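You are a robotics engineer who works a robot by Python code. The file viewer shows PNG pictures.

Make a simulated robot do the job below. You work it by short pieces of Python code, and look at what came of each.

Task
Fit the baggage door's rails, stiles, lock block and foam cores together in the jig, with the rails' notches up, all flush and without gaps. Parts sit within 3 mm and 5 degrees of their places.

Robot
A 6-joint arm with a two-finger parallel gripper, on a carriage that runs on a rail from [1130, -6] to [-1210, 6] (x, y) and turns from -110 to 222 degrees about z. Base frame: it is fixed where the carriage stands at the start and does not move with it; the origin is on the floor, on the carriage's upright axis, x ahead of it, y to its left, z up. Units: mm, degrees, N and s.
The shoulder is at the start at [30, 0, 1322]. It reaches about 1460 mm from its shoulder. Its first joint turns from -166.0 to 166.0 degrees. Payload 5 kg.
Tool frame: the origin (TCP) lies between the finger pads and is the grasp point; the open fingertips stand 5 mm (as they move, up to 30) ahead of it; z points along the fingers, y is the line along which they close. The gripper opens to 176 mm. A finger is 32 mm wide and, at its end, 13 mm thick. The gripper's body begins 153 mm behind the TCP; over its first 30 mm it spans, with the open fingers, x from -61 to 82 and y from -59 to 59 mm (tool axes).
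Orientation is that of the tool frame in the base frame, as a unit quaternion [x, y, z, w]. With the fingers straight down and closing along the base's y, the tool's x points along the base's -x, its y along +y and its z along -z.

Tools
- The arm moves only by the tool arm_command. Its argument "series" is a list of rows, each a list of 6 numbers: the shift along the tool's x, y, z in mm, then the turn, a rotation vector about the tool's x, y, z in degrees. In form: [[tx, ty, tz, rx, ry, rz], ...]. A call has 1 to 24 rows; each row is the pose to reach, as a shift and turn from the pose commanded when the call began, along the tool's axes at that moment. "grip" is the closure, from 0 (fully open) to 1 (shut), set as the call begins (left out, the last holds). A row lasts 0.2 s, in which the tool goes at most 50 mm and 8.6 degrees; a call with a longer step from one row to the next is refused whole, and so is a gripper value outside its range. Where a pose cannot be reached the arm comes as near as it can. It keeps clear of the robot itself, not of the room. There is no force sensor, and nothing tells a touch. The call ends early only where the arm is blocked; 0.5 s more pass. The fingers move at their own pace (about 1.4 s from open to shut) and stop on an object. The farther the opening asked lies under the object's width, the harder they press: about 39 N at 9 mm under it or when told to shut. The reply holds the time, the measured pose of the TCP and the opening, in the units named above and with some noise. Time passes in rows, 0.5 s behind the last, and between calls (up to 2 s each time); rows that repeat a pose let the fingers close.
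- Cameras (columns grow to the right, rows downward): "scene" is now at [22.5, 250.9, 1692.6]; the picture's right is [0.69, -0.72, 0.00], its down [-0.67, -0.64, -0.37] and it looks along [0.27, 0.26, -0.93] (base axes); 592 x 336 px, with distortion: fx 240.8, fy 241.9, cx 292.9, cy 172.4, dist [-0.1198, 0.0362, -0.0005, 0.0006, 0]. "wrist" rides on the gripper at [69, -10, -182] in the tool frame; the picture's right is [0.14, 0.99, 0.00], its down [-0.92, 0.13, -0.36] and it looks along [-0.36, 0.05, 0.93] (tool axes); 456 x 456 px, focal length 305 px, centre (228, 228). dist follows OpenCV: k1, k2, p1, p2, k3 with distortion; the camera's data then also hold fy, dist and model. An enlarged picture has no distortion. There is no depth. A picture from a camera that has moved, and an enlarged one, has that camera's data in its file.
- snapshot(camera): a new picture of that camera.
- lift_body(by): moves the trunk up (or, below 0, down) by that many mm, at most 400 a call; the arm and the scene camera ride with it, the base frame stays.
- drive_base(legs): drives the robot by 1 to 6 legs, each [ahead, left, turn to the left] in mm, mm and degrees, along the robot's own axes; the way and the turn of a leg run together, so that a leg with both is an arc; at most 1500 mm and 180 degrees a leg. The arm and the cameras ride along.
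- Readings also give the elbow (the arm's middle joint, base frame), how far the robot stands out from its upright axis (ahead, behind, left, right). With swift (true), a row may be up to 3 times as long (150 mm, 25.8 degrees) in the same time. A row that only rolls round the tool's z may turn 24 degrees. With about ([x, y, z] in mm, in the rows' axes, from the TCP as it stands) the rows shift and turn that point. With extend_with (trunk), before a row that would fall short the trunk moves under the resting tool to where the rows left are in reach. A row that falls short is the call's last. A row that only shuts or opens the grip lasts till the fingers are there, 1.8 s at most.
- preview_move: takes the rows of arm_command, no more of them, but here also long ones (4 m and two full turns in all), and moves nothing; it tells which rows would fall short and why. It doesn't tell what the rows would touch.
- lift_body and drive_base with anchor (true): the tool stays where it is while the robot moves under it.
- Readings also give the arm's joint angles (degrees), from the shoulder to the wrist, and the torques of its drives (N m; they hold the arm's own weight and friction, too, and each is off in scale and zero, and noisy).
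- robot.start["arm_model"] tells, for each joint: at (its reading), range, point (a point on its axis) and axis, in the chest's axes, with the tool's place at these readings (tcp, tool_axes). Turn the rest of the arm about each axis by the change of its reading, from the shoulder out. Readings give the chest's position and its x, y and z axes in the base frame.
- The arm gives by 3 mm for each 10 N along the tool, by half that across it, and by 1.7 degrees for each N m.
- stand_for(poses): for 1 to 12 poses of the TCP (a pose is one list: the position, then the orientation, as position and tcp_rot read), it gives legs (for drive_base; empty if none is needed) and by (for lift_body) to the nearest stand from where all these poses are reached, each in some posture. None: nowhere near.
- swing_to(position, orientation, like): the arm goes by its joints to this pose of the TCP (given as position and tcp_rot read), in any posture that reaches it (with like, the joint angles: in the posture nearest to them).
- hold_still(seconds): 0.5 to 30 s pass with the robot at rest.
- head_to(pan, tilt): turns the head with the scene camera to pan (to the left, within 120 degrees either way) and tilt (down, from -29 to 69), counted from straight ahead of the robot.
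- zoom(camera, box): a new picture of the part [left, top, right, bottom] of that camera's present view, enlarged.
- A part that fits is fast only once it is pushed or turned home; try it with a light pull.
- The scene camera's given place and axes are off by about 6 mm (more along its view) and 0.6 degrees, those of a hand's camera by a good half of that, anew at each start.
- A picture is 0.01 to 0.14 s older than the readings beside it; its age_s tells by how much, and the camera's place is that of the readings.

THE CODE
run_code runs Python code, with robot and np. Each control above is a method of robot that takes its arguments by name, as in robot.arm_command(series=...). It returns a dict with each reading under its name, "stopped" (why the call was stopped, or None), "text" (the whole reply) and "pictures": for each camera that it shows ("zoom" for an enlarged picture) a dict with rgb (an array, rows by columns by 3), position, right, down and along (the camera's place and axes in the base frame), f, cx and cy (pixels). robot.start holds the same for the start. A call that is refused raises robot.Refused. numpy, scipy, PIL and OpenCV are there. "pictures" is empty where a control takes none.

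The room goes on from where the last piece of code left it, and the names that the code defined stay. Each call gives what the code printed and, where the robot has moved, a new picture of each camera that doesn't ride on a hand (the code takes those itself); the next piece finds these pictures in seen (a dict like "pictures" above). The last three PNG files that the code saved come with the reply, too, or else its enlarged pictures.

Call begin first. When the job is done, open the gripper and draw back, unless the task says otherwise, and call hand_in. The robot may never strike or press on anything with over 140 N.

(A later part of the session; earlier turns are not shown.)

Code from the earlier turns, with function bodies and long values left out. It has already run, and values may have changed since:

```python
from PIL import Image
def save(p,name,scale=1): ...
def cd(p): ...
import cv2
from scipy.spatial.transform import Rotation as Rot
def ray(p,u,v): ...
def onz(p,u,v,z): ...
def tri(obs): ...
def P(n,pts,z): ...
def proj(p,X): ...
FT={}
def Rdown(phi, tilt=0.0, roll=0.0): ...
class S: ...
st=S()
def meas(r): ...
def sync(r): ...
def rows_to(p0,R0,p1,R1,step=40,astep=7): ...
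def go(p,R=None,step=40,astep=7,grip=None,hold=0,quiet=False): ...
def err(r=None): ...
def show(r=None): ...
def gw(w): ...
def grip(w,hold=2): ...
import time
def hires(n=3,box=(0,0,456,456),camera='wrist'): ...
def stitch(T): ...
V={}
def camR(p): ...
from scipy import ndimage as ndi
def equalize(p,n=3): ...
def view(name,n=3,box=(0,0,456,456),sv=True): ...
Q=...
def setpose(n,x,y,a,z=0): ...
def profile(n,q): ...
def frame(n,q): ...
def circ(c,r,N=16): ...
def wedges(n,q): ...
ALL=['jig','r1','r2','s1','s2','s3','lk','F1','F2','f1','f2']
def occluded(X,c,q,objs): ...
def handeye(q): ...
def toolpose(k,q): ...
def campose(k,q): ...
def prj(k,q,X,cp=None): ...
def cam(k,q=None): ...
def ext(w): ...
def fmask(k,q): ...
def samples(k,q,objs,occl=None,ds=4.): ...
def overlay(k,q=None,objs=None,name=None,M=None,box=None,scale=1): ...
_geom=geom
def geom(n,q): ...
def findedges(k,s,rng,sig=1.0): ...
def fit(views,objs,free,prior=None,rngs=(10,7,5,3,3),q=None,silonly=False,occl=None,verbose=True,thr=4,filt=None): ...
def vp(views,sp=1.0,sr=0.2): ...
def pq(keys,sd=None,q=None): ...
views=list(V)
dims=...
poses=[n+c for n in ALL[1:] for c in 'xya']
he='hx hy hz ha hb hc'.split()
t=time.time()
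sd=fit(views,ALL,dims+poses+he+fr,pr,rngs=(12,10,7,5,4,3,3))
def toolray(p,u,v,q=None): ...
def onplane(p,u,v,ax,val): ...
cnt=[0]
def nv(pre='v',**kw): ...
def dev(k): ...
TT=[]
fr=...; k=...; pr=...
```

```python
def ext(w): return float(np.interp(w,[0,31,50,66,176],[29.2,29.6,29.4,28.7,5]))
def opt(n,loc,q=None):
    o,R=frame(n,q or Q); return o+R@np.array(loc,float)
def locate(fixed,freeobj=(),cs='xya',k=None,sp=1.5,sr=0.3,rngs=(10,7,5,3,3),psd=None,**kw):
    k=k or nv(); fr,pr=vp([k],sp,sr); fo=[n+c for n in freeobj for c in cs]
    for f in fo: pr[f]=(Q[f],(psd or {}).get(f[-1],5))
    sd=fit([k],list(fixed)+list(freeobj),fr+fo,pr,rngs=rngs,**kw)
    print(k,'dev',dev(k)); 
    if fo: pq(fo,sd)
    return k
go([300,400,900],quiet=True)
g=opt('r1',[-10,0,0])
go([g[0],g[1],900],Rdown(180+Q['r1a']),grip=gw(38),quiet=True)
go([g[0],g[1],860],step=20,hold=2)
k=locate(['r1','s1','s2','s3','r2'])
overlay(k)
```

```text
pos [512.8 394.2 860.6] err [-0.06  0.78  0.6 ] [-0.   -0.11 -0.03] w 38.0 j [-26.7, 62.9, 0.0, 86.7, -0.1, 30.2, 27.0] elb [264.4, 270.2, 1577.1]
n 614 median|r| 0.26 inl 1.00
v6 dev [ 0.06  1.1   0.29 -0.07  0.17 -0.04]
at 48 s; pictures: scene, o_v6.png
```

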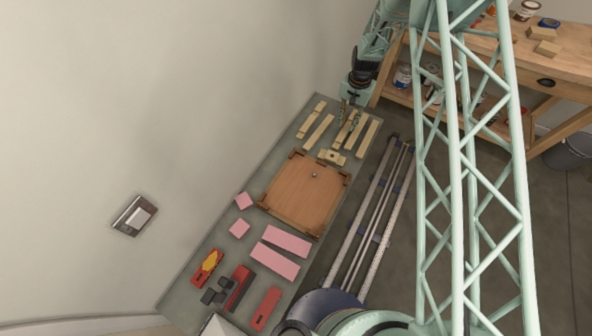

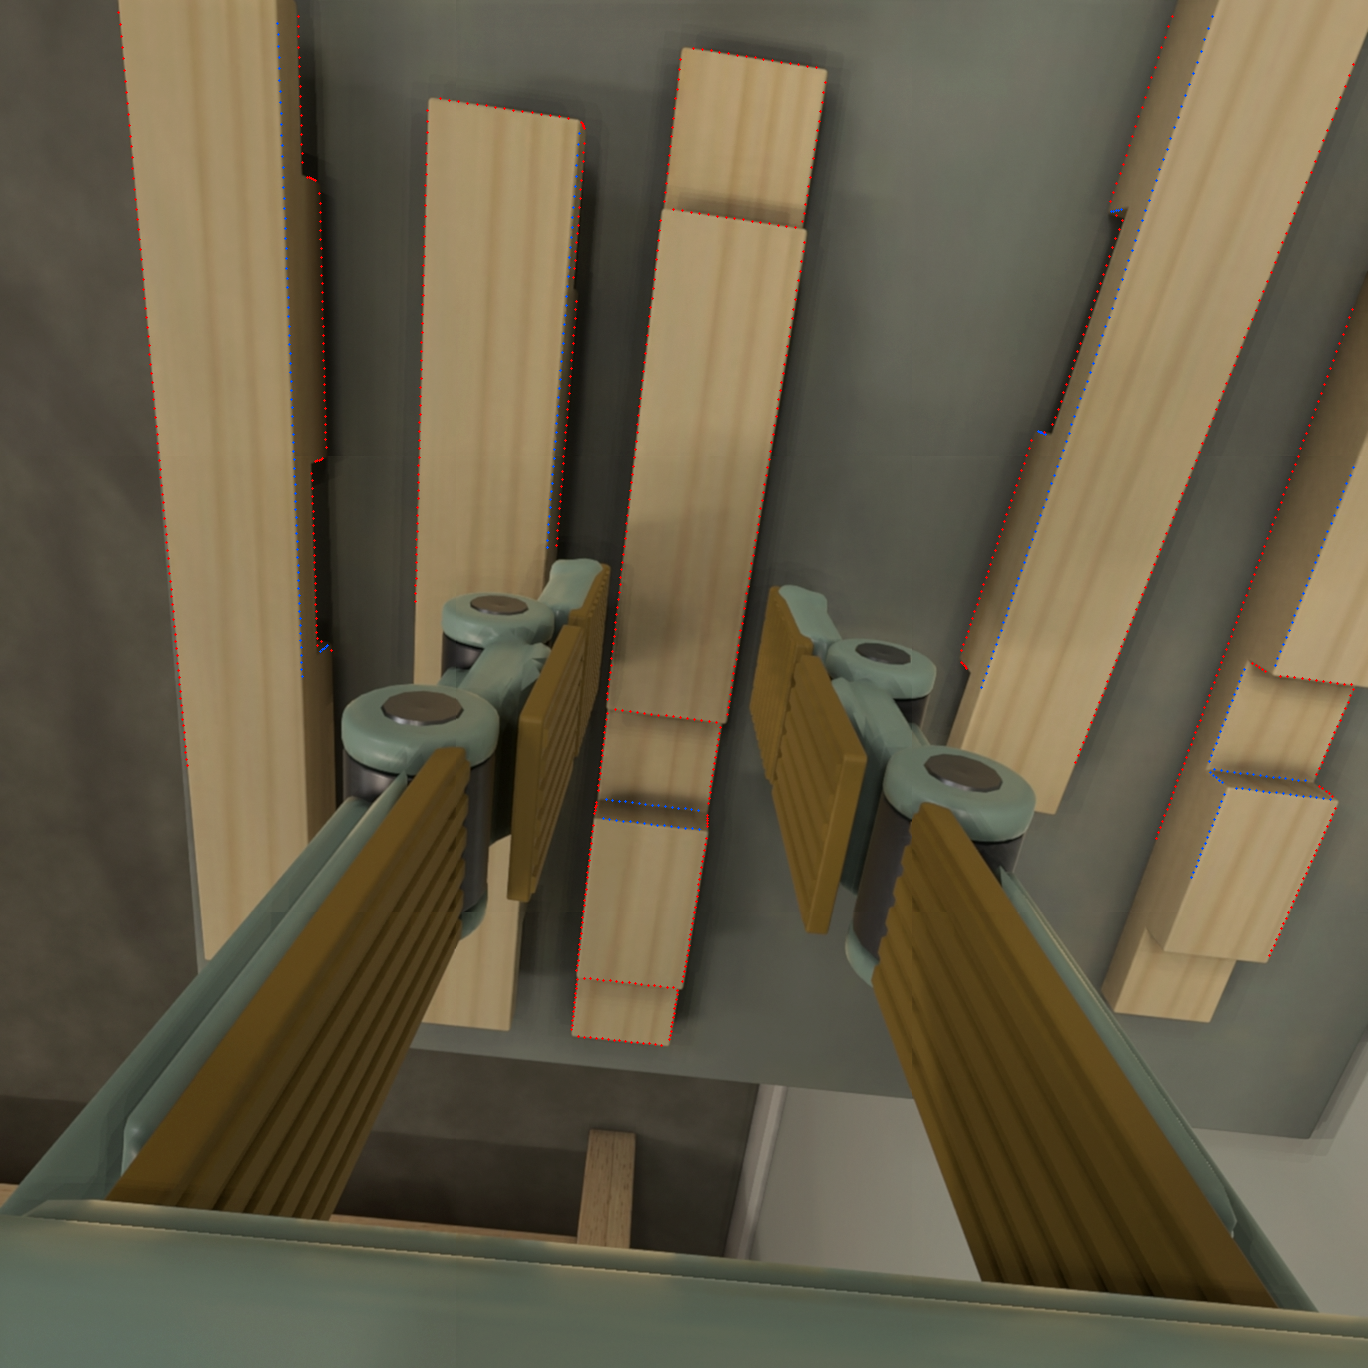

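```python
HAND={}
def setframe(n,o,R,q=None):
    q=q or Q; a,v,u=Rot.from_matrix(R).as_euler('ZYX',degrees=True)
    q[n+'x'],q[n+'y'],q[n+'z']=float(o[0]),float(o[1]),float(o[2]-q['z0']); q[n+'a'],q[n+'v'],q[n+'u']=float(a),float(v),float(u)
def attach(n,pt,Rt):
    o,R=frame(n,Q); HAND.clear(); HAND.update(n=n,t=Rt.T@(o-pt),R=Rt.T@R)
def predict(pt=None,Rt=None):
    pt=st.p if pt is None else pt; Rt=st.R if Rt is None else Rt
    setframe(HAND['n'],pt+Rt@HAND['t'],Rt@HAND['R'])
def heldlook(fixed,freeobj=(),k=None,rngs=(10,7,5,3,3),upd=True,sp=1.5,sr=0.3,hp=None,**kw):
    n=HAND['n']; k=k or nv()
    fr,pr=vp([k],sp,sr); fo=[m+c for m in freeobj for c in 'xya']
    for f in fo: pr[f]=(Q[f],1.0)
    predict(*toolpose(k,Q))
    if fixed: fit([k],list(fixed)+list(freeobj),fr+fo,pr,rngs=rngs,**kw)
    predict(*toolpose(k,Q))
    fh=[n+c for c in 'xyzavu']; hp=hp or dict(x=2,y=2,z=1,a=1,v=1,u=0.5)
    sd=fit([k],[n],fh,{f:(Q[f],hp[f[-1]]) for f in fh},rngs=rngs,**kw)
    if upd: attach(n,*toolpose(k,Q))
    print(k,'dev',dev(k)); pq(fh,sd)
    if fo: pq(fo)
    print('  in hand',HAND['t'],Rot.from_matrix(Rdown(180)@HAND['R']).as_euler('ZYX',degrees=True))
    return k
go([g[0],g[1]-0.8,835],step=8,hold=1)
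k=locate(['r1','s1','s2','s3','r2'])
attach('r1',*toolpose(k,Q))
grip(20)
go(st.p+[0,0,15],step=5,quiet=True)
go(st.p+[0,0,45],step=15,hold=1)
k=heldlook(['s1','s2','s3','r2','lk'])
overlay(k)
```

```text
pos [514.  392.3 839.5] err [ 1.14 -0.32  4.5 ] [-0.34 -0.11 -0.15] w 38.0 j [-26.6, 64.6, 0.0, 86.1, -0.6, 29.3, 27.5] elb [271.2, 277.0, 1559.7]
n 546 median|r| 0.28 inl 0.96
v7 dev [ 0.48  0.52  3.5  -0.21  0.1  -0.07]
pos [514.  392.2 839. ] err [ 1.14 -0.42  4.  ] [ 0.    0.23 -0.15] w 32.0 j [-26.5, 64.7, 0.0, 85.9, -0.1, 29.6, 27.0] elb [272.8, 269.1, 1559.4]
pos [513.4 391.1 895.1] err [ 0.54 -1.52  0.1 ] [ 0.11  0.11 -0.15] w 32.0 j [-26.4, 60.5, 0.0, 87.4, 0.3, 32.2, 26.5] elb [256.1, 263.5, 1602.8]
n 463 median|r| 0.29 inl 0.96
n 153 median|r| 0.15 inl 0.99
v8 dev [ 0.09 -0.01  0.42  0.03  0.16 -0.09]
r1x=522.46±0.09  r1y=392.21±0.11  r1z=57.36±0.19  r1a=-0.32±0.03  r1v=-0.19±0.13  r1u=0.26±0.35
  in hand [-9.62 -0.35 38.2 ] [ 0.07 -0.35  0.23]
at 52 s; pictures: scene, o_v8.png
```

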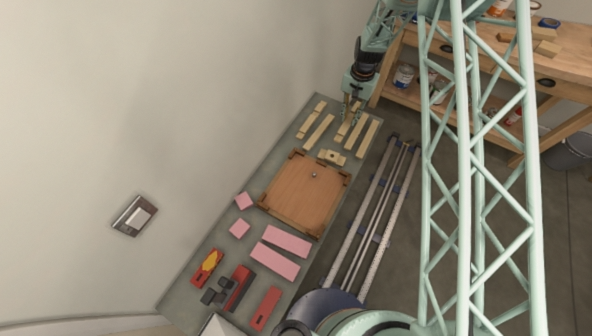

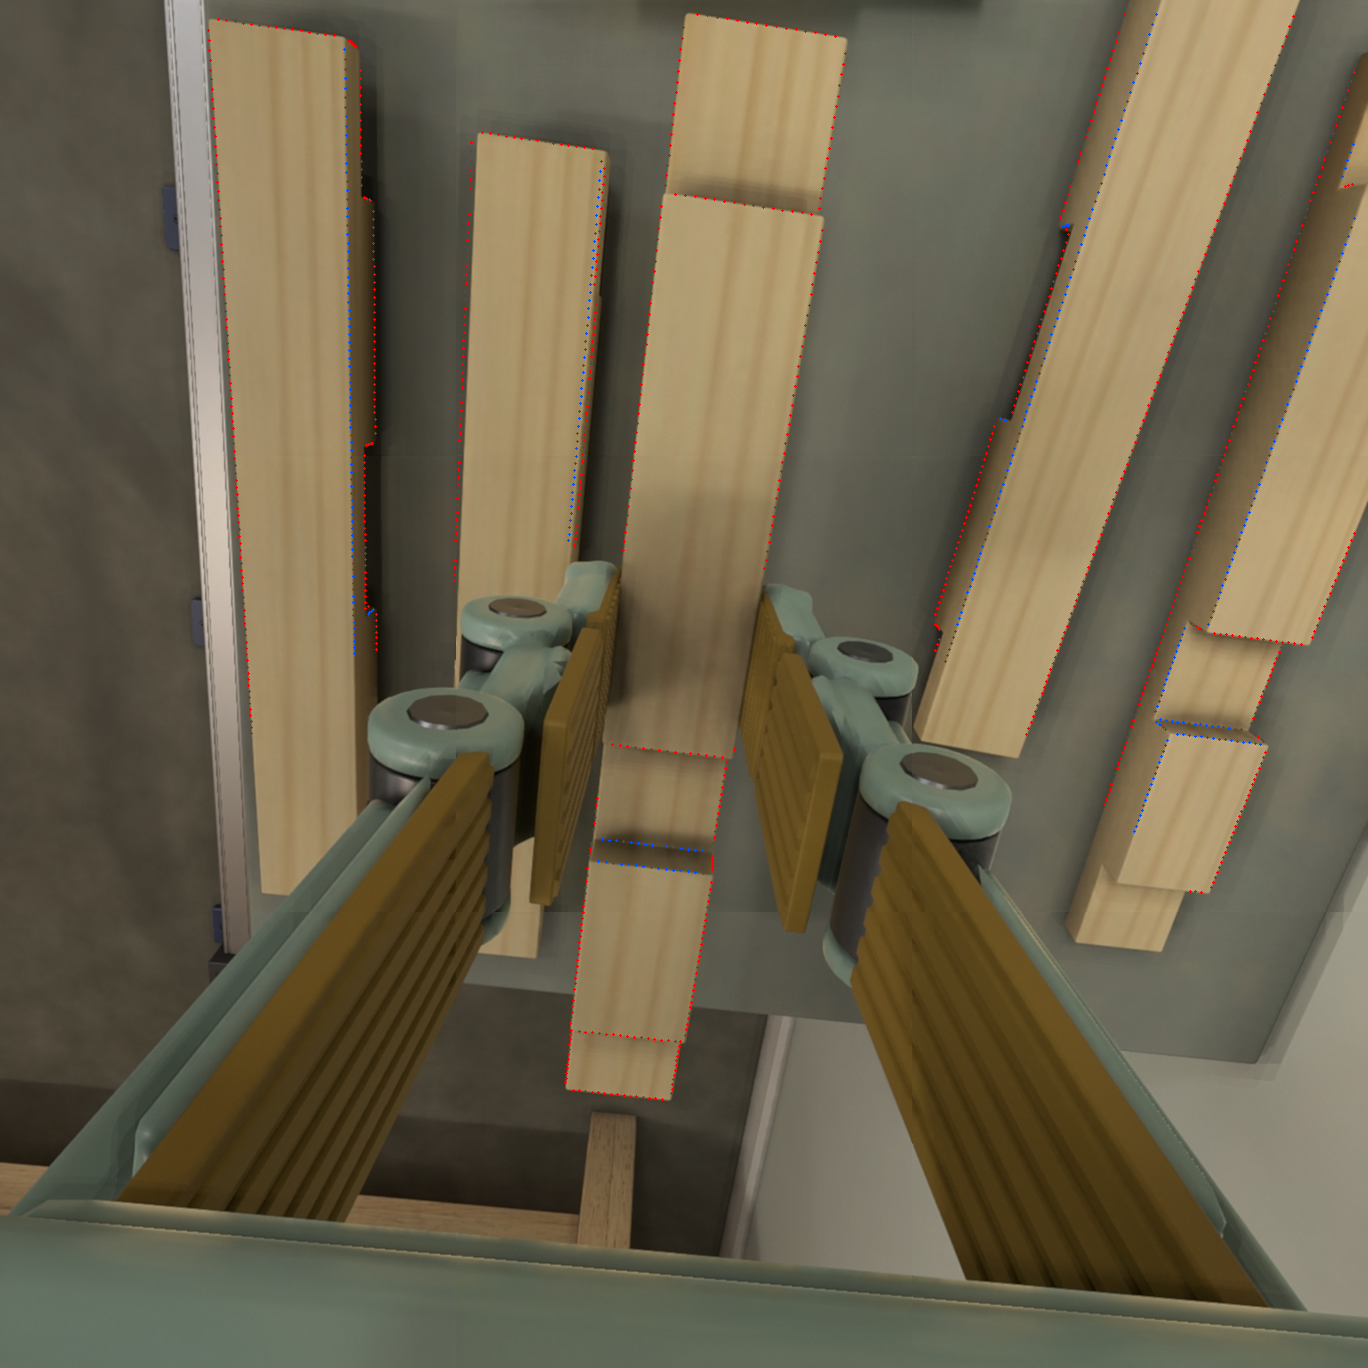

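```python
def jpose(lx,ly,lz,a=0,v=0,u=0):
    o,R=frame('jig',Q); return o+R@np.array([lx,ly,lz],float),R@Rot.from_euler('ZYX',[a,v,u],degrees=True).as_matrix()
def tool_for(o,R):
    Rt=R@HAND['R'].T; return o-Rt@HAND['t'],Rt
def jrel(n):
    o,R=frame(n,Q);oj,Rj=frame('jig',Q); return np.r_[Rj.T@(o-oj),Rot.from_matrix(Rj.T@R).as_euler('ZYX',degrees=True)]
CORR=np.zeros(6)
def put(lx,ly,lz,a=0,v=0,u=0,corr=None,**kw):
    p,R=tool_for(*jpose(lx,ly,lz,a,v,u)); c=CORR if corr is None else corr
    return go(p-c[:3],Rot.from_rotvec(-c[3:],degrees=True).as_matrix()@R,**kw)
locate(['s1','s3','r2'],['s2'],k='v8')
put(0,-104,50,step=25,quiet=True)
put(0,-104,20,step=10,hold=2)
k=heldlook(['jig']); print(jrel('r1'))
overlay(k)
```

```text
n 516 median|r| 0.25 inl 0.99
v8 dev [ 0.08 -0.03  0.42  0.04  0.16 -0.09]
s2x=526.95±0.19  s2y=343.86±0.19  s2a=-0.21±0.14
pos [123.1 305.  879.4] err [ 0.65 -0.6   1.19] [ 0.11 -0.12 -0.09] w 32.0 j [-37.7, 52.4, 0.0, 138.4, -0.1, -10.5, 38.1] elb [160.0, 334.3, 1684.2]
n 164 median|r| 0.37 inl 0.77
n 152 median|r| 0.18 inl 1.00
v9 dev [ 0.64 -0.25  0.05 -0.24 -0.   -0.01]
r1x=132.53±0.09  r1y=304.73±0.11  r1z=40.31±0.20  r1a=-0.16±0.03  r1v=0.09±0.13  r1u=-0.18±0.35
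  in hand [-9.66 -0.27 38.06] [ 0.09 -0.25  0.28]
[   0.69 -104.33   20.19    0.01    0.09   -0.18]
at 57 s; pictures: scene, o_v9.png
```

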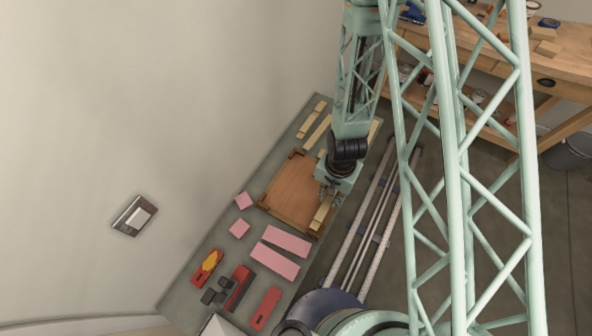

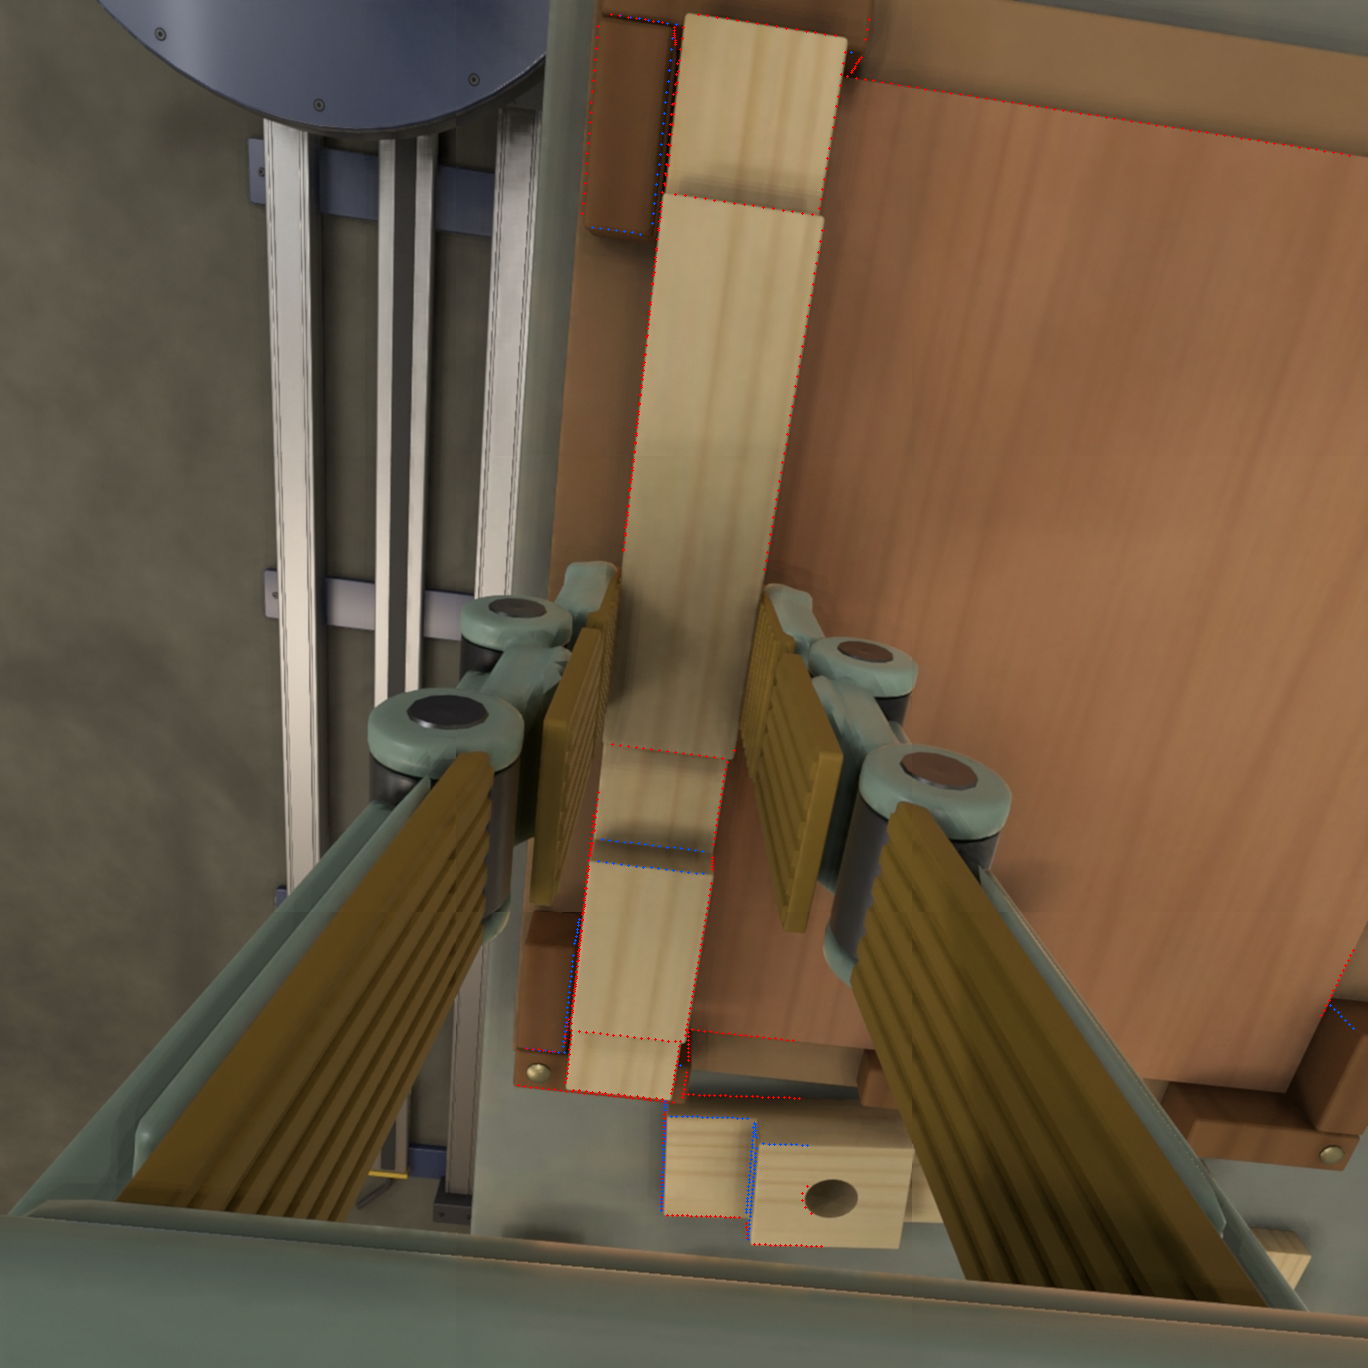

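```python
def fmask(k,q):
    p=V[k];H,W=p['rgb'].shape[:2]; m=np.zeros((H,W),np.uint8);h,Rh=handeye(q);w=p['w']/2;e=ext(p['w'])
    def pp(X):
        Y=(np.array(X,float)-h)@Rh; return np.c_[Y[:,0]/Y[:,2]*p['f']+p['cx'],Y[:,1]/Y[:,2]*p['f']+p['cy']]
    for sg in(-1,1):
        for (y0,y1,z0,z1,xx) in [(w-1.0,w+15,e-32,e+2,18),(w-0.5,w+29,e-92,e-22,18)]:
            pts=pp([(x,sg*y,z) for x in(-xx,xx) for y in(y0,y1) for z in(z0,z1)]); cv2.fillConvexPoly(m,cv2.convexHull(pts.astype(np.int32)),1)
        if w<60:
            pts=pp([(x,sg*y,z) for x in(-15,15) for (y,z) in[(w+7,e-85),(w+30,e-85),(25,-150),(52,-150)]]); cv2.fillConvexPoly(m,cv2.convexHull(pts.astype(np.int32)),1)
    s=p['f']/914.6; pts=np.array([(-50,1188),(1420,1310),(1420,1500),(-50,1500)],float); pts=(pts-684)*s+[p['cx'],p['cy']]
    cv2.fillConvexPoly(m,pts.astype(np.int32),1)
    return m.astype(bool)
CORR=np.array([0.55,-0.2,0,0,0,0])
put(0,-104,10,step=4,hold=2)
k=heldlook(['jig','lk']); print(jrel('r1'))
a=V[k]['rgb'].copy(); m=fmask(k,Q); a[m]=(a[m]*0.6+np.array([0,0,100])).astype(np.uint8); Image.fromarray(a).resize((684,684)).save('m.png')
```

```text
pos [122.6 305.4 869.8] err [ 0.8  -0.36  1.74] [ 0.17 -0.14 -0.07] w 32.0 j [-37.8, 53.6, 0.0, 138.1, 0.1, -11.3, 38.0] elb [164.8, 337.3, 1670.0]
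n 292 median|r| 0.39 inl 0.87
n 155 median|r| 0.19 inl 1.00
v10 dev [ 1.11 -1.04 -0.29  0.08  0.06  0.06]
r1x=132.35±0.09  r1y=304.30±0.11  r1z=29.85±0.20  r1a=-0.12±0.03  r1v=0.06±0.13  r1u=0.11±0.34
  in hand [-9.65 -0.25 38.03] [ 0.09 -0.25  0.32]
[   0.51 -104.76    9.73    0.05    0.06    0.11]
at 58 s; pictures: scene, m.png
```

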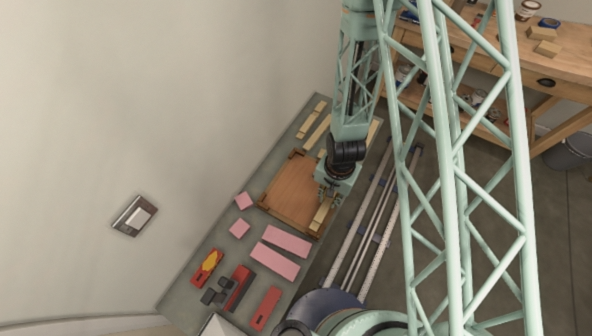

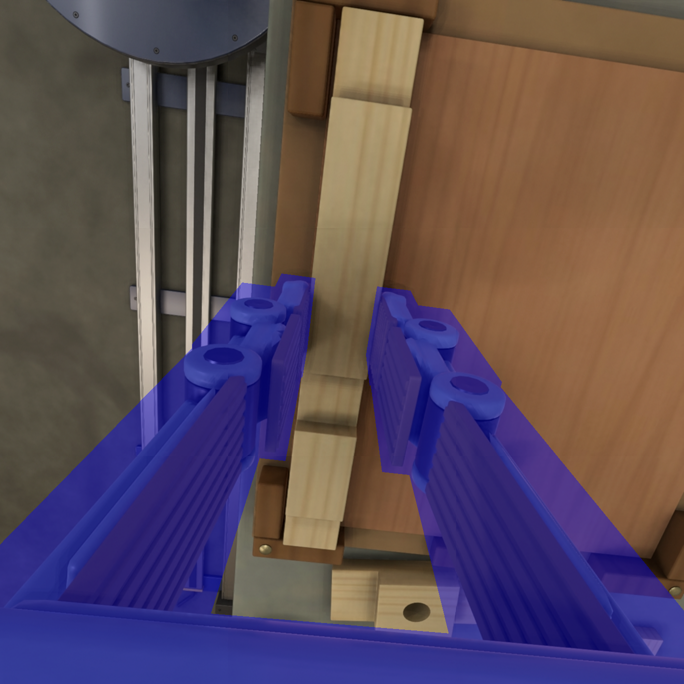

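```python
Q.update(rj=1.5,rw=0.5,rf=0.8)
_samples=samples
def samples(k,q,objs,occl=None,ds=4.):
    out=_samples(k,q,objs,occl,ds); c,R=campose(k,q)
    for n,s in out.items():
        E,Nn,B=geom(n,q);o,Ro=frame(n,q);Ew=E@Ro.T+o;Nw=Nn@Ro.T;I=s['I']
        if len(I)==0: s['ro']=np.zeros((0,3)); continue
        m=np.cross(Ew[I,1]-Ew[I,0],s['X']-c);m/=np.linalg.norm(m,axis=1)[:,None];ns=Nw[I,0]+Nw[I,1]
        d=(m*ns).sum(1);m*=np.sign(d)[:,None];d=abs(d)
        ro=np.where(s['sil'][:,None],np.minimum(1-d,0)[:,None]*m,-0.293*ns); ro[np.linalg.norm(ns,axis=1)<0.1]=0
        s['ro']=ro; s['uv']=prj(k,q,s['X']+ro*q[rpar(n)])
    return out
def rpar(n): return 'rj' if n=='jig' else ('rf' if n[0] in 'Ff' else 'rw')
def fit(views,objs,free,prior=None,rngs=(10,7,5,3,3),q=None,silonly=False,occl=None,verbose=True,thr=4,filt=None,vobjs=None):
    q=Q if q is None else q; prior=prior or {}
    for f in free: q.setdefault(f,0.)
    nj=len(geom('jig',q)[0])
    for rng in rngs:
        D=[]
        for k in views:
            for n,s in samples(k,q,vobjs[k] if vobjs else objs,occl).items():
                if len(s['I'])==0: continue
                off,g=findedges(k,s,rng); w=np.clip((g-thr)/10,0,1)*np.where(s['sil'],1,0 if silonly else 0.25)
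                if n=='jig': w=w*np.where((s['I']>=nj-20),1,0.5)
                if filt: w=w*filt(k,n,s)
                ok=w>0
                if ok.sum(): D.append((k,n,s['I'][ok],s['T'][ok][:,None],(s['uv']+off[:,None]*s['nrm'])[ok],s['nrm'][ok],w[ok],s['ro'][ok]))
        def res(qq):
            Ew={n:wedges(n,qq) for n in objs};cp={k:campose(k,qq) for k in views}
            return np.concatenate([((prj(k,qq,Ew[n][I,0]*(1-T)+Ew[n][I,1]*T+ro*qq[rpar(n)],cp[k])-uv)*nr).sum(1) for k,n,I,T,uv,nr,w,ro in D])
        w0=np.concatenate([d[6] for d in D])
        r=res(q);J=np.zeros((len(r),len(free)))
        for i,f in enumerate(free):
            h=1e-4 if f=='fs' else 0.01; qq=dict(q);qq[f]+=h;J[:,i]=(res(qq)-r)/h
        x0=np.array([q[f] for f in free]);mu=np.array([prior.get(f,(q[f],10))[0] for f in free]);sg=np.array([prior.get(f,(0,10))[1] for f in free]);dx=np.zeros(len(free))
        for it in range(8):
            rr=r+J@dx;w=w0/(1+(rr/max(0.7,rng/4.5))**2)/2.
            Hh=J.T@(J*w[:,None])+np.diag(1/sg**2);dx=-np.linalg.solve(Hh,J.T@(w*r)+(x0-mu)/sg**2)
        for f,d in zip(free,dx): q[f]+=float(d)
    rr=res(q);sd=np.sqrt(np.diag(np.linalg.inv(Hh)))
    if verbose: print('n',len(rr),'median|r| %.2f'%np.median(abs(rr)),'inl %.2f'%np.mean(abs(rr)<1.5))
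    return dict(zip(free,sd))
# redo the global fit with rounded edges, on the views from before the first grasp
keep={f:Q[f] for f in Q if f[:2] in('r1','s2') and len(f)==3}
setpose('r1',522.86,393.37,-0.31);setpose('s2',526.99,342.69,-0.2)
views=['j1','j2','j3','j4','w1','w2','w3','v1','v2','v5','v6','v7']
fr,pr=vp(views,0.5,0.15); pr.update(hx=(68.7,3.5),hy=(-10.2,3.5),hz=(-182.5,0.01),ha=(0,.4),hb=(0,.4),hc=(0,.4))
pr['v5_2']=(3.5,3);pr['v7_2']=(3.5,3)
sd=fit(views,ALL,dims+['rj','rw','rf']+poses+he+fr,pr,rngs=(5,4,3,3))
pq(dims+['rj','rw','rf'],sd);pq(poses,sd);pq(he,sd)
for k in views: print(k,dev(k))
Q.update(keep)
k=heldlook(['jig','lk'],k='v10'); print(jrel('r1'))
```

```text
n 10680 median|r| 0.18 inl 0.98
z0=799.17±0.31  T=21.64±0.09  H=10.66±0.08  W=32.09±0.04  Lr=272.19±0.28  Ls=244.23±0.23  nr1=32.41±0.08  nr2=151.60±0.15  nr3=184.41±0.19  nr4=239.73±0.24  ns=32.45±0.12  nm=50.79±0.21  Ll=120.00±0.13  Wl=50.12±0.09  Bl=55.13±0.10  jx=131.84±0.23  jy=409.19±0.24  ja=-0.25±0.05  jz=819.67±0.30  sz=835.68±0.31  mz=828.63±0.32  ix=273.00±0.27  iy=245.01±0.27  sw=16.22±0.10  sl=39.73±0.11  ml=47.88±0.22  kx=272.05±0.24  ky=244.02±0.22  LF=178.71±0.26  WF=59.37±0.32  LS=63.49±0.23  WS=54.70±0.30  TF=20.75±0.28  px=207.82±0.23  py=408.75±0.22  pz=838.48±0.34  pr=6.73±0.06  hr=9.64±0.05  rj=1.51±0.21  rw=0.81±0.07  rf=0.82±0.50
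r1x=522.72±0.28  r1y=393.05±0.27  r1a=-0.36±0.05  r2x=491.29±0.30  r2y=563.92±0.31  r2a=-0.29±0.06  s1x=431.29±0.25  s1y=496.15±0.25  s1a=-4.15±0.05  s2x=526.77±0.28  s2y=342.38±0.28  s2a=-0.27±0.05  s3x=511.28±0.29  s3y=281.42±0.28  s3a=0.52±0.05  lkx=335.88±0.20  lky=385.31±0.20  lka=95.31±0.07  F1x=-165.71±0.53  F1y=370.40±0.46  F1a=89.90±0.19  F2x=-83.31±0.40  F2y=370.31±0.38  F2a=95.37±0.10  f1x=-130.72±0.57  f1y=549.00±0.46  f1a=-8.68±0.49  f2x=-30.43±0.39  f2y=601.16±0.40  f2a=62.22±0.22
hx=71.54±0.26  hy=-9.19±0.27  hz=-182.50±0.01  ha=-0.34±0.05  hb=-0.14±0.05  hc=0.29±0.06
j1 [-0.56  0.19 -0.35 -0.06  0.04 -0.04]
j2 [-0.44 -0.43  0.09  0.18  0.07  0.08]
j3 [-0.06  0.31  0.01  0.06 -0.17 -0.09]
j4 [ 0.28 -0.16 -0.26 -0.03 -0.12 -0.34]
w1 [-0.09 -0.34  0.55  0.05 -0.09 -0.03]
w2 [ 0.37 -0.06 -0.42 -0.03  0.2   0.15]
w3 [-0.31  0.08 -0.18  0.3   0.19  0.07]
v1 [ 0.11 -0.13  0.04 -0.04  0.13  0.12]
v2 [ 0.54  0.11  0.43 -0.03  0.06  0.07]
v5 [ 0.08 -0.03  3.41 -0.01  0.01  0.1 ]
v6 [-0.18  0.53  0.11 -0.03  0.1  -0.06]
v7 [ 0.25 -0.07  3.3  -0.15  0.03 -0.08]
n 286 median|r| 0.49 inl 0.88
n 161 median|r| 0.16 inl 1.00
v10 dev [ 0.85 -1.46 -0.4   0.19  0.06  0.09]
r1x=132.09±0.06  r1y=304.20±0.09  r1z=29.87±0.14  r1a=-0.14±0.02  r1v=0.08±0.09  r1u=0.19±0.28
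  in hand [-9.66 -0.01 38.57] [ 0.04 -0.24  0.29]
[   0.7  -104.99    9.36    0.11    0.08    0.19]
at 58 s; pictures: none, as the robot has not moved
```

```python
def resid(k,objs,rng=4):
    for n,s in samples(k,Q,objs).items():
        if len(s['I'])==0: continue
        off,g=findedges(k,s,rng)
        for i in np.unique(s['I']):
            m=s['I']==i
            if m.sum()>=3: print(n,i,'sil' if s['sil'][m][0] else 'int',m.sum(),'uv',s['uv'][m].mean(0).round(),'off %.2f sd %.2f g %.0f'%(np.median(off[m]),off[m].std(),np.median(g[m])))
resid('v10',['jig','lk'])
overlay('v10',name='a.png',box=(500,0,1000,300),scale=2.5);overlay('v10',name='b.png',box=(480,880,980,1280),scale=2.5)
```

```text
jig 1 sil 4 uv [868.  53.] off 0.05 sd 0.86 g 5
jig 4 int 9 uv [782.  25.] off 2.98 sd 1.02 g 66
jig 10 sil 9 uv [589. 112.] off 0.63 sd 0.68 g 1
jig 11 int 9 uv [665. 125.] off -1.89 sd 0.80 g 14
jig 12 int 4 uv [617. 226.] off 2.03 sd 1.75 g 6
jig 14 sil 4 uv [679.  24.] off 0.93 sd 2.62 g 1
jig 34 sil 4 uv [ 507. 1094.] off -0.87 sd 0.21 g 20
jig 35 sil 4 uv [ 687. 1113.] off -1.03 sd 0.24 g 11
jig 36 sil 13 uv [ 595. 1121.] off 0.26 sd 0.13 g 19
jig 38 sil 4 uv [ 690. 1071.] off -1.25 sd 0.11 g 11
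jig 39 int 5 uv [ 566. 1080.] off -1.52 sd 1.29 g 14
jig 41 sil 4 uv [ 565. 1058.] off -3.68 sd 3.00 g 45
jig 42 sil 9 uv [ 513. 1022.] off -2.04 sd 1.55 g 6
jig 43 int 9 uv [ 566. 1026.] off 1.76 sd 1.52 g 12
jig 44 sil 4 uv [ 535. 1075.] off 0.66 sd 0.06 g 17
jig 45 sil 4 uv [522. 948.] off -1.01 sd 0.21 g 15
jig 46 int 4 uv [575. 955.] off 3.21 sd 1.02 g 67
jig 47 int 4 uv [545. 971.] off -0.50 sd 0.86 g 7
jig 55 int 3 uv [1335. 1160.] off -0.32 sd 1.41 g 12
jig 56 sil 4 uv [1317. 1136.] off -1.24 sd 1.73 g 1
jig 58 int 4 uv [1345. 1138.] off -0.76 sd 1.59 g 8
jig 72 sil 32 uv [604. 733.] off -0.12 sd 0.58 g 54
jig 73 sil 16 uv [ 832. 1068.] off -0.12 sd 0.27 g 10
jig 74 sil 11 uv [1327. 1065.] off 0.01 sd 0.19 g 24
jig 75 sil 28 uv [1102.  105.] off 0.04 sd 0.88 g 19
lk 1 sil 15 uv [ 774. 1120.] off -0.75 sd 0.35 g 5
lk 2 sil 10 uv [ 663. 1175.] off -0.04 sd 0.27 g 45
lk 13 int 9 uv [ 816. 1171.] off 0.16 sd 0.14 g 19
lk 17 int 10 uv [ 756. 1213.] off -0.99 sd 0.16 g 25
lk 18 sil 8 uv [ 705. 1242.] off -0.02 sd 0.13 g 30
lk 19 int 8 uv [ 711. 1142.] off 0.56 sd 0.14 g 23
lk 20 int 12 uv [ 753. 1194.] off -0.27 sd 1.88 g 12
lk 23 int 12 uv [ 664. 1191.] off -0.79 sd 0.30 g 45
at 58 s; pictures: a.png, b.png
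```

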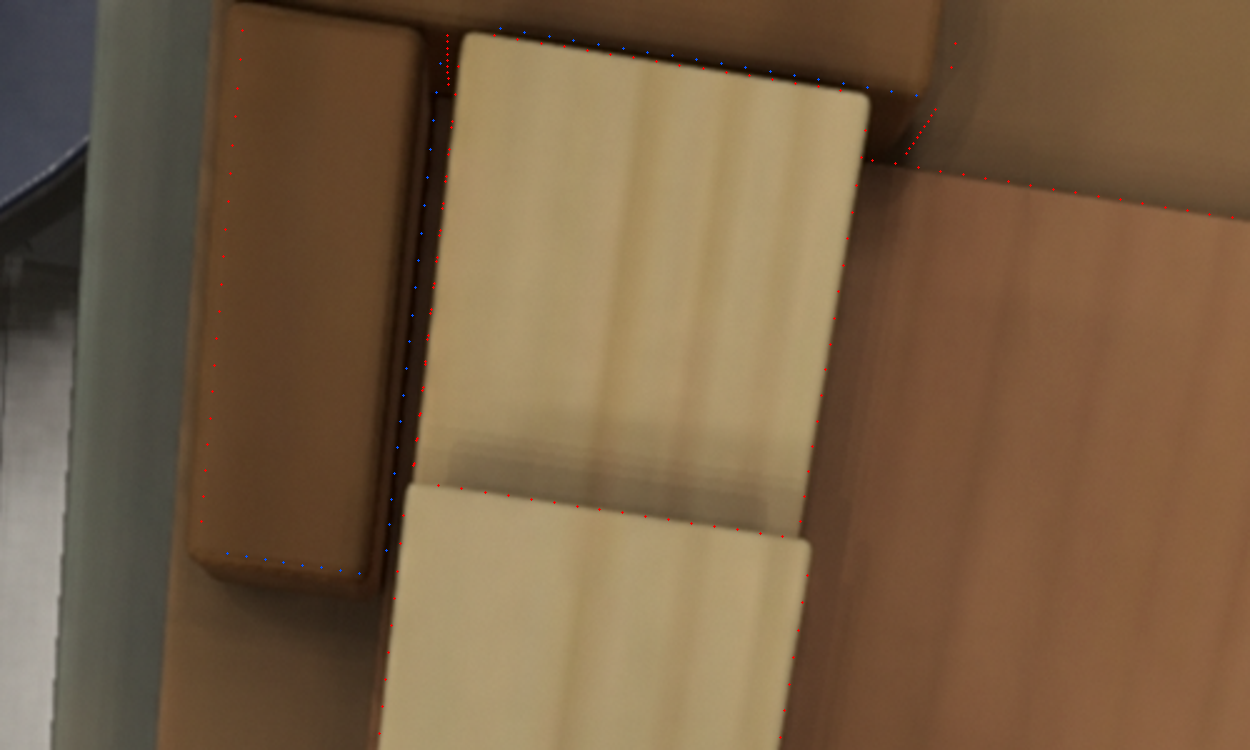

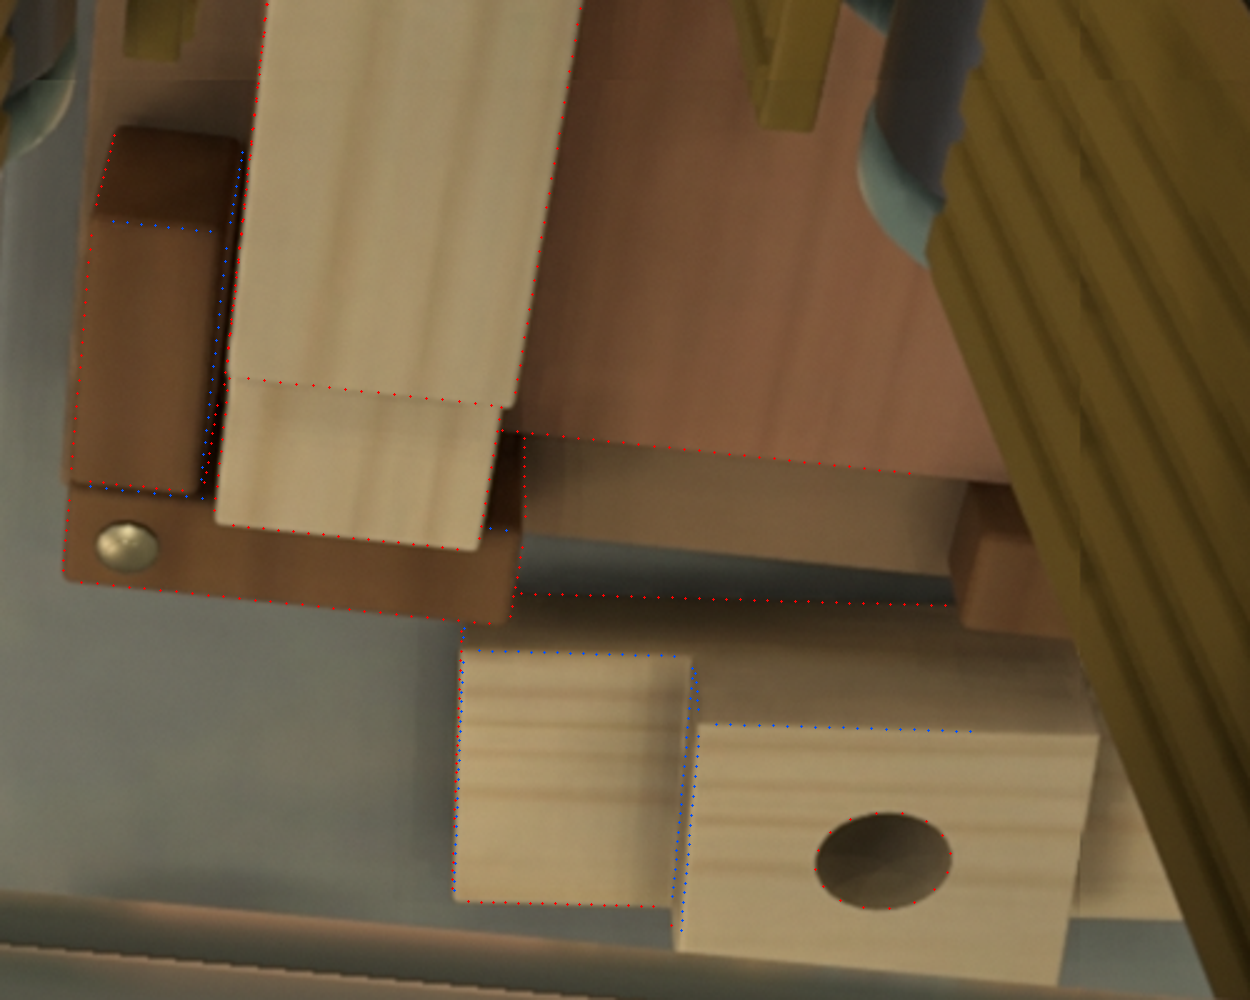

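```python
INFL=[1.5]
def occluded1(X,c,q,n,infl):
    occ=np.zeros(len(X),bool)
    _,_,B=geom(n,q);o,R=frame(n,q); Xl=(X-o)@R; cl=(c-o)@R; D=cl-Xl; D=np.where(abs(D)<1e-9,1e-9,D)
    for b in B:
        lo=b[0::2]-infl;hi=b[1::2]+infl
        t0=(lo-Xl)/D;t1=(hi-Xl)/D; tn=np.minimum(t0,t1).max(1);tf=np.maximum(t0,t1).min(1)
        occ|=(tn<tf)&(tf>0)&(tn<1)
    return occ
samples_r=samples
def samples(k,q,objs,occl=None,ds=4.):
    out=samples_r(k,q,objs,occl,ds); c,R=campose(k,q)
    if INFL[0]>0:
        for n,s in out.items():
            if len(s['I'])==0 or n==HAND.get('n'): continue
            bad=np.zeros(len(s['I']),bool)
            for m in (occl or ALL):
                if m!=n and (m==HAND.get('n') or n=='jig'): bad|=occluded1(s['X'],c,q,m,INFL[0])
            for f in s: s[f]=s[f][~bad]
    return out
for kk in ['v9','v10']:
    k=heldlook(['jig','lk'],k=kk); print(jrel('r1'))
resid('v10',['jig'])
```

```text
n 260 median|r| 0.23 inl 0.93
n 161 median|r| 0.14 inl 1.00
v9 dev [ 0.25 -1.05  0.02 -0.01  0.04 -0.16]
r1x=132.11±0.06  r1y=304.30±0.09  r1z=40.38±0.14  r1a=-0.36±0.02  r1v=0.15±0.09  r1u=0.03±0.27
  in hand [-9.67 -0.03 38.62] [ 0.04 -0.24  0.26]
[   0.72 -104.89   19.88   -0.12    0.15    0.03]
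n 238 median|r| 0.23 inl 0.94
n 161 median|r| 0.16 inl 1.00
v10 dev [ 0.52 -0.3  -0.18  0.02  0.06 -0.17]
r1x=131.76±0.06  r1y=305.19±0.09  r1z=30.06±0.14  r1a=-0.40±0.02  r1v=0.07±0.09  r1u=-0.00±0.28
  in hand [-9.66 -0.02 38.59] [ 0.04 -0.24  0.26]
[   0.37 -104.      9.56   -0.15    0.07   -0.  ]
jig 1 sil 4 uv [861.  53.] off -0.00 sd 0.69 g 5
jig 10 sil 9 uv [581. 114.] off -1.29 sd 0.44 g 5
jig 11 int 9 uv [657. 126.] off -0.78 sd 1.03 g 11
jig 12 int 4 uv [610. 227.] off 0.24 sd 0.59 g 8
jig 14 sil 4 uv [671.  26.] off -0.22 sd 2.52 g 8
jig 34 sil 4 uv [ 505. 1095.] off 0.22 sd 0.18 g 20
jig 35 sil 4 uv [ 685. 1113.] off 0.14 sd 0.33 g 11
jig 36 sil 13 uv [ 594. 1122.] off 0.03 sd 0.09 g 19
jig 38 sil 4 uv [ 689. 1071.] off -0.05 sd 0.06 g 11
jig 39 int 5 uv [ 565. 1080.] off 0.12 sd 1.57 g 14
jig 42 sil 9 uv [ 511. 1022.] off -0.74 sd 1.23 g 8
jig 43 int 4 uv [ 561. 1055.] off -1.09 sd 0.37 g 14
jig 44 sil 4 uv [ 534. 1075.] off 0.33 sd 0.04 g 18
jig 45 sil 4 uv [521. 948.] off 0.58 sd 0.10 g 15
jig 47 int 4 uv [543. 971.] off -0.72 sd 1.03 g 7
jig 55 int 3 uv [1336. 1160.] off -2.17 sd 1.33 g 13
jig 56 sil 4 uv [1318. 1135.] off -0.47 sd 2.03 g 1
jig 58 int 4 uv [1346. 1137.] off 0.39 sd 1.32 g 7
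jig 73 sil 16 uv [ 832. 1068.] off -0.16 sd 0.10 g 10
jig 74 sil 11 uv [1328. 1065.] off 0.04 sd 0.05 g 24
jig 75 sil 28 uv [1112.  106.] off -0.02 sd 0.06 g 20
at 58 s; pictures: none, as the robot has not moved
```

```python
CORR=np.array([0.6,-0.3,-0.1,0,0,-0.12])
put(0,-104.5,1.5,step=4,hold=1,quiet=True)
put(0,-106.5,1.0,step=1.5,hold=1,quiet=True)
put(0,-106.5,-0.7,step=1.5,hold=2)
k=heldlook(['jig','lk']); print(jrel('r1'))
overlay(k)
```

```text
pos [121.4 302.6 859.9] err [ 0.11 -0.64  2.2 ] [ 0.15 -0.13 -0.17] w 32.0 j [-37.6, 54.7, 0.0, 138.1, 0.3, -12.4, 37.8] elb [169.7, 343.3, 1661.6]
n 221 median|r| 0.27 inl 0.90
n 155 median|r| 0.11 inl 1.00
v11 dev [ 0.48 -0.13  0.96  0.03 -0.01 -0.28]
r1x=131.29±0.06  r1y=302.88±0.09  r1z=20.79±0.14  r1a=-0.40±0.03  r1v=-0.05±0.09  r1u=0.05±0.29
  in hand [-9.68 -0.   38.67] [ 0.04 -0.28  0.28]
[  -0.1  -106.31    0.28   -0.16   -0.05    0.05]
at 61 s; pictures: scene, o_v11.png
```

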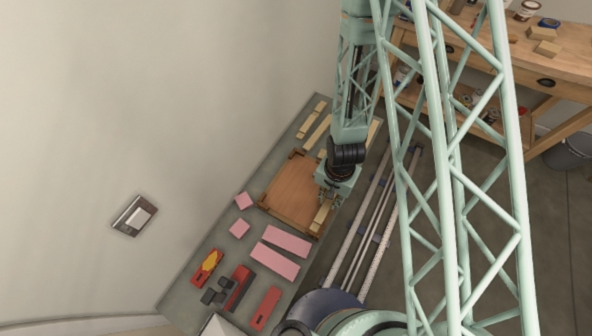

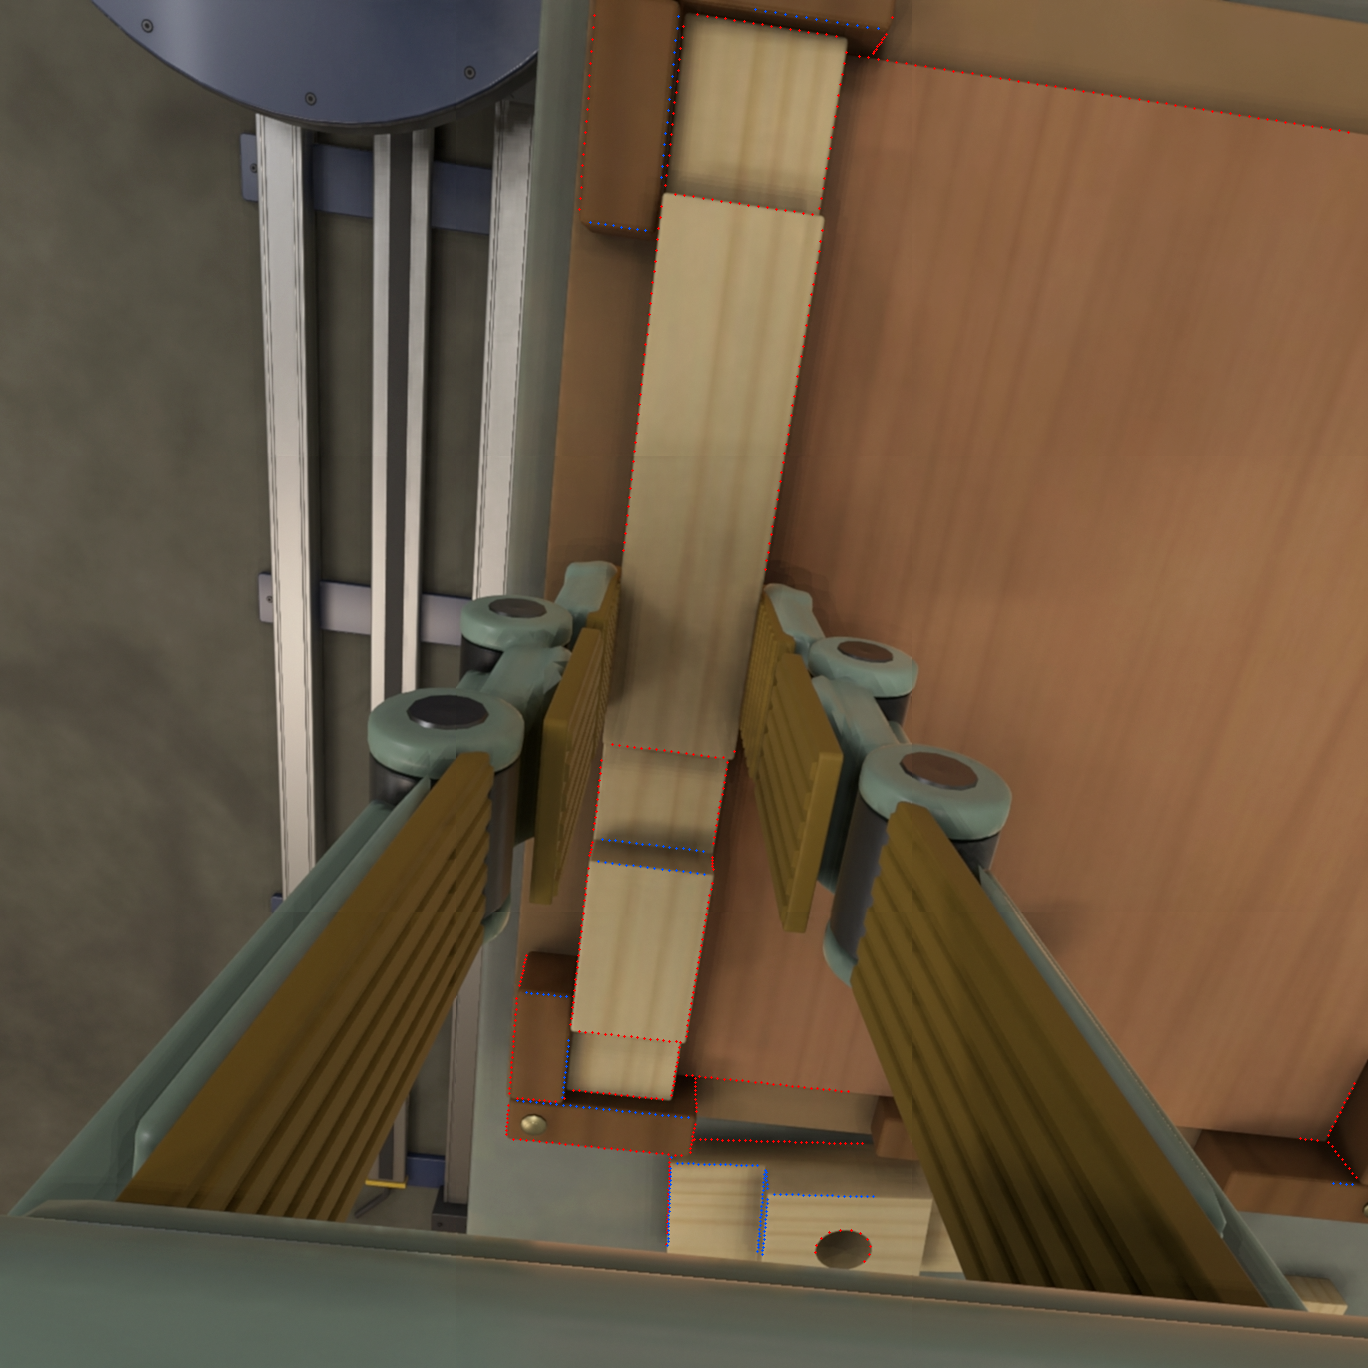

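```python
def flat(n,z): Q[n+'z']=z;Q[n+'u']=0.;Q[n+'v']=0.
def release(w,up=60):
    n=HAND['n']; grip(w); go(st.p+[0,0,20],step=7,quiet=True); go(st.p+[0,0,up-20],step=25,hold=1,quiet=True); HAND.clear(); return n
release(44,80); flat('r1',Q['jz']-Q['z0'])
k=locate(['jig','lk'],['r1']); print(jrel('r1'))
go([330,450,940],Rdown(180),quiet=True)
g=opt('r2',[-10,0,0]); R2=Rdown(180+Q['r2a'],roll=-3)
tip=np.array([g[0],g[1],Q['z0']+7]); pg=tip-R2[:,2]*29.6
go(pg-R2[:,2]*70,R2,grip=gw(42),step=25,quiet=True)
go(pg-R2[:,2]*25,step=15,hold=2)
k=locate(['r2','s1','s2'])
overlay(k)
```

```text
pos [121.1 302.3 859.1] err [-0.19 -0.94  1.4 ] [ 0.15 -0.13 -0.17] w 43.9 j [-37.6, 54.8, 0.0, 138.0, 0.3, -12.5, 37.8] elb [172.7, 338.3, 1661.0]
n 577 median|r| 0.17 inl 0.96
v12 dev [-0.07 -0.47 -0.25  0.13 -0.08 -0.3 ]
r1x=131.29±0.12  r1y=302.92±0.14  r1a=-0.44±0.05
[  -0.1  -106.27    0.     -0.19    0.      0.  ]
pos [481.7 560.4 861.9] err [ 0.42 -0.71  1.21] [ 0.21  0.24 -0.27] w 41.6 j [-35.7, 65.9, 0.0, 77.6, 4.7, 34.8, 32.3] elb [227.0, 358.8, 1547.7]
n 365 median|r| 0.21 inl 0.86
v13 dev [ 0.4   0.53  0.51 -0.03  0.19 -0.18]
at 70 s; pictures: scene, o_v13.png
```

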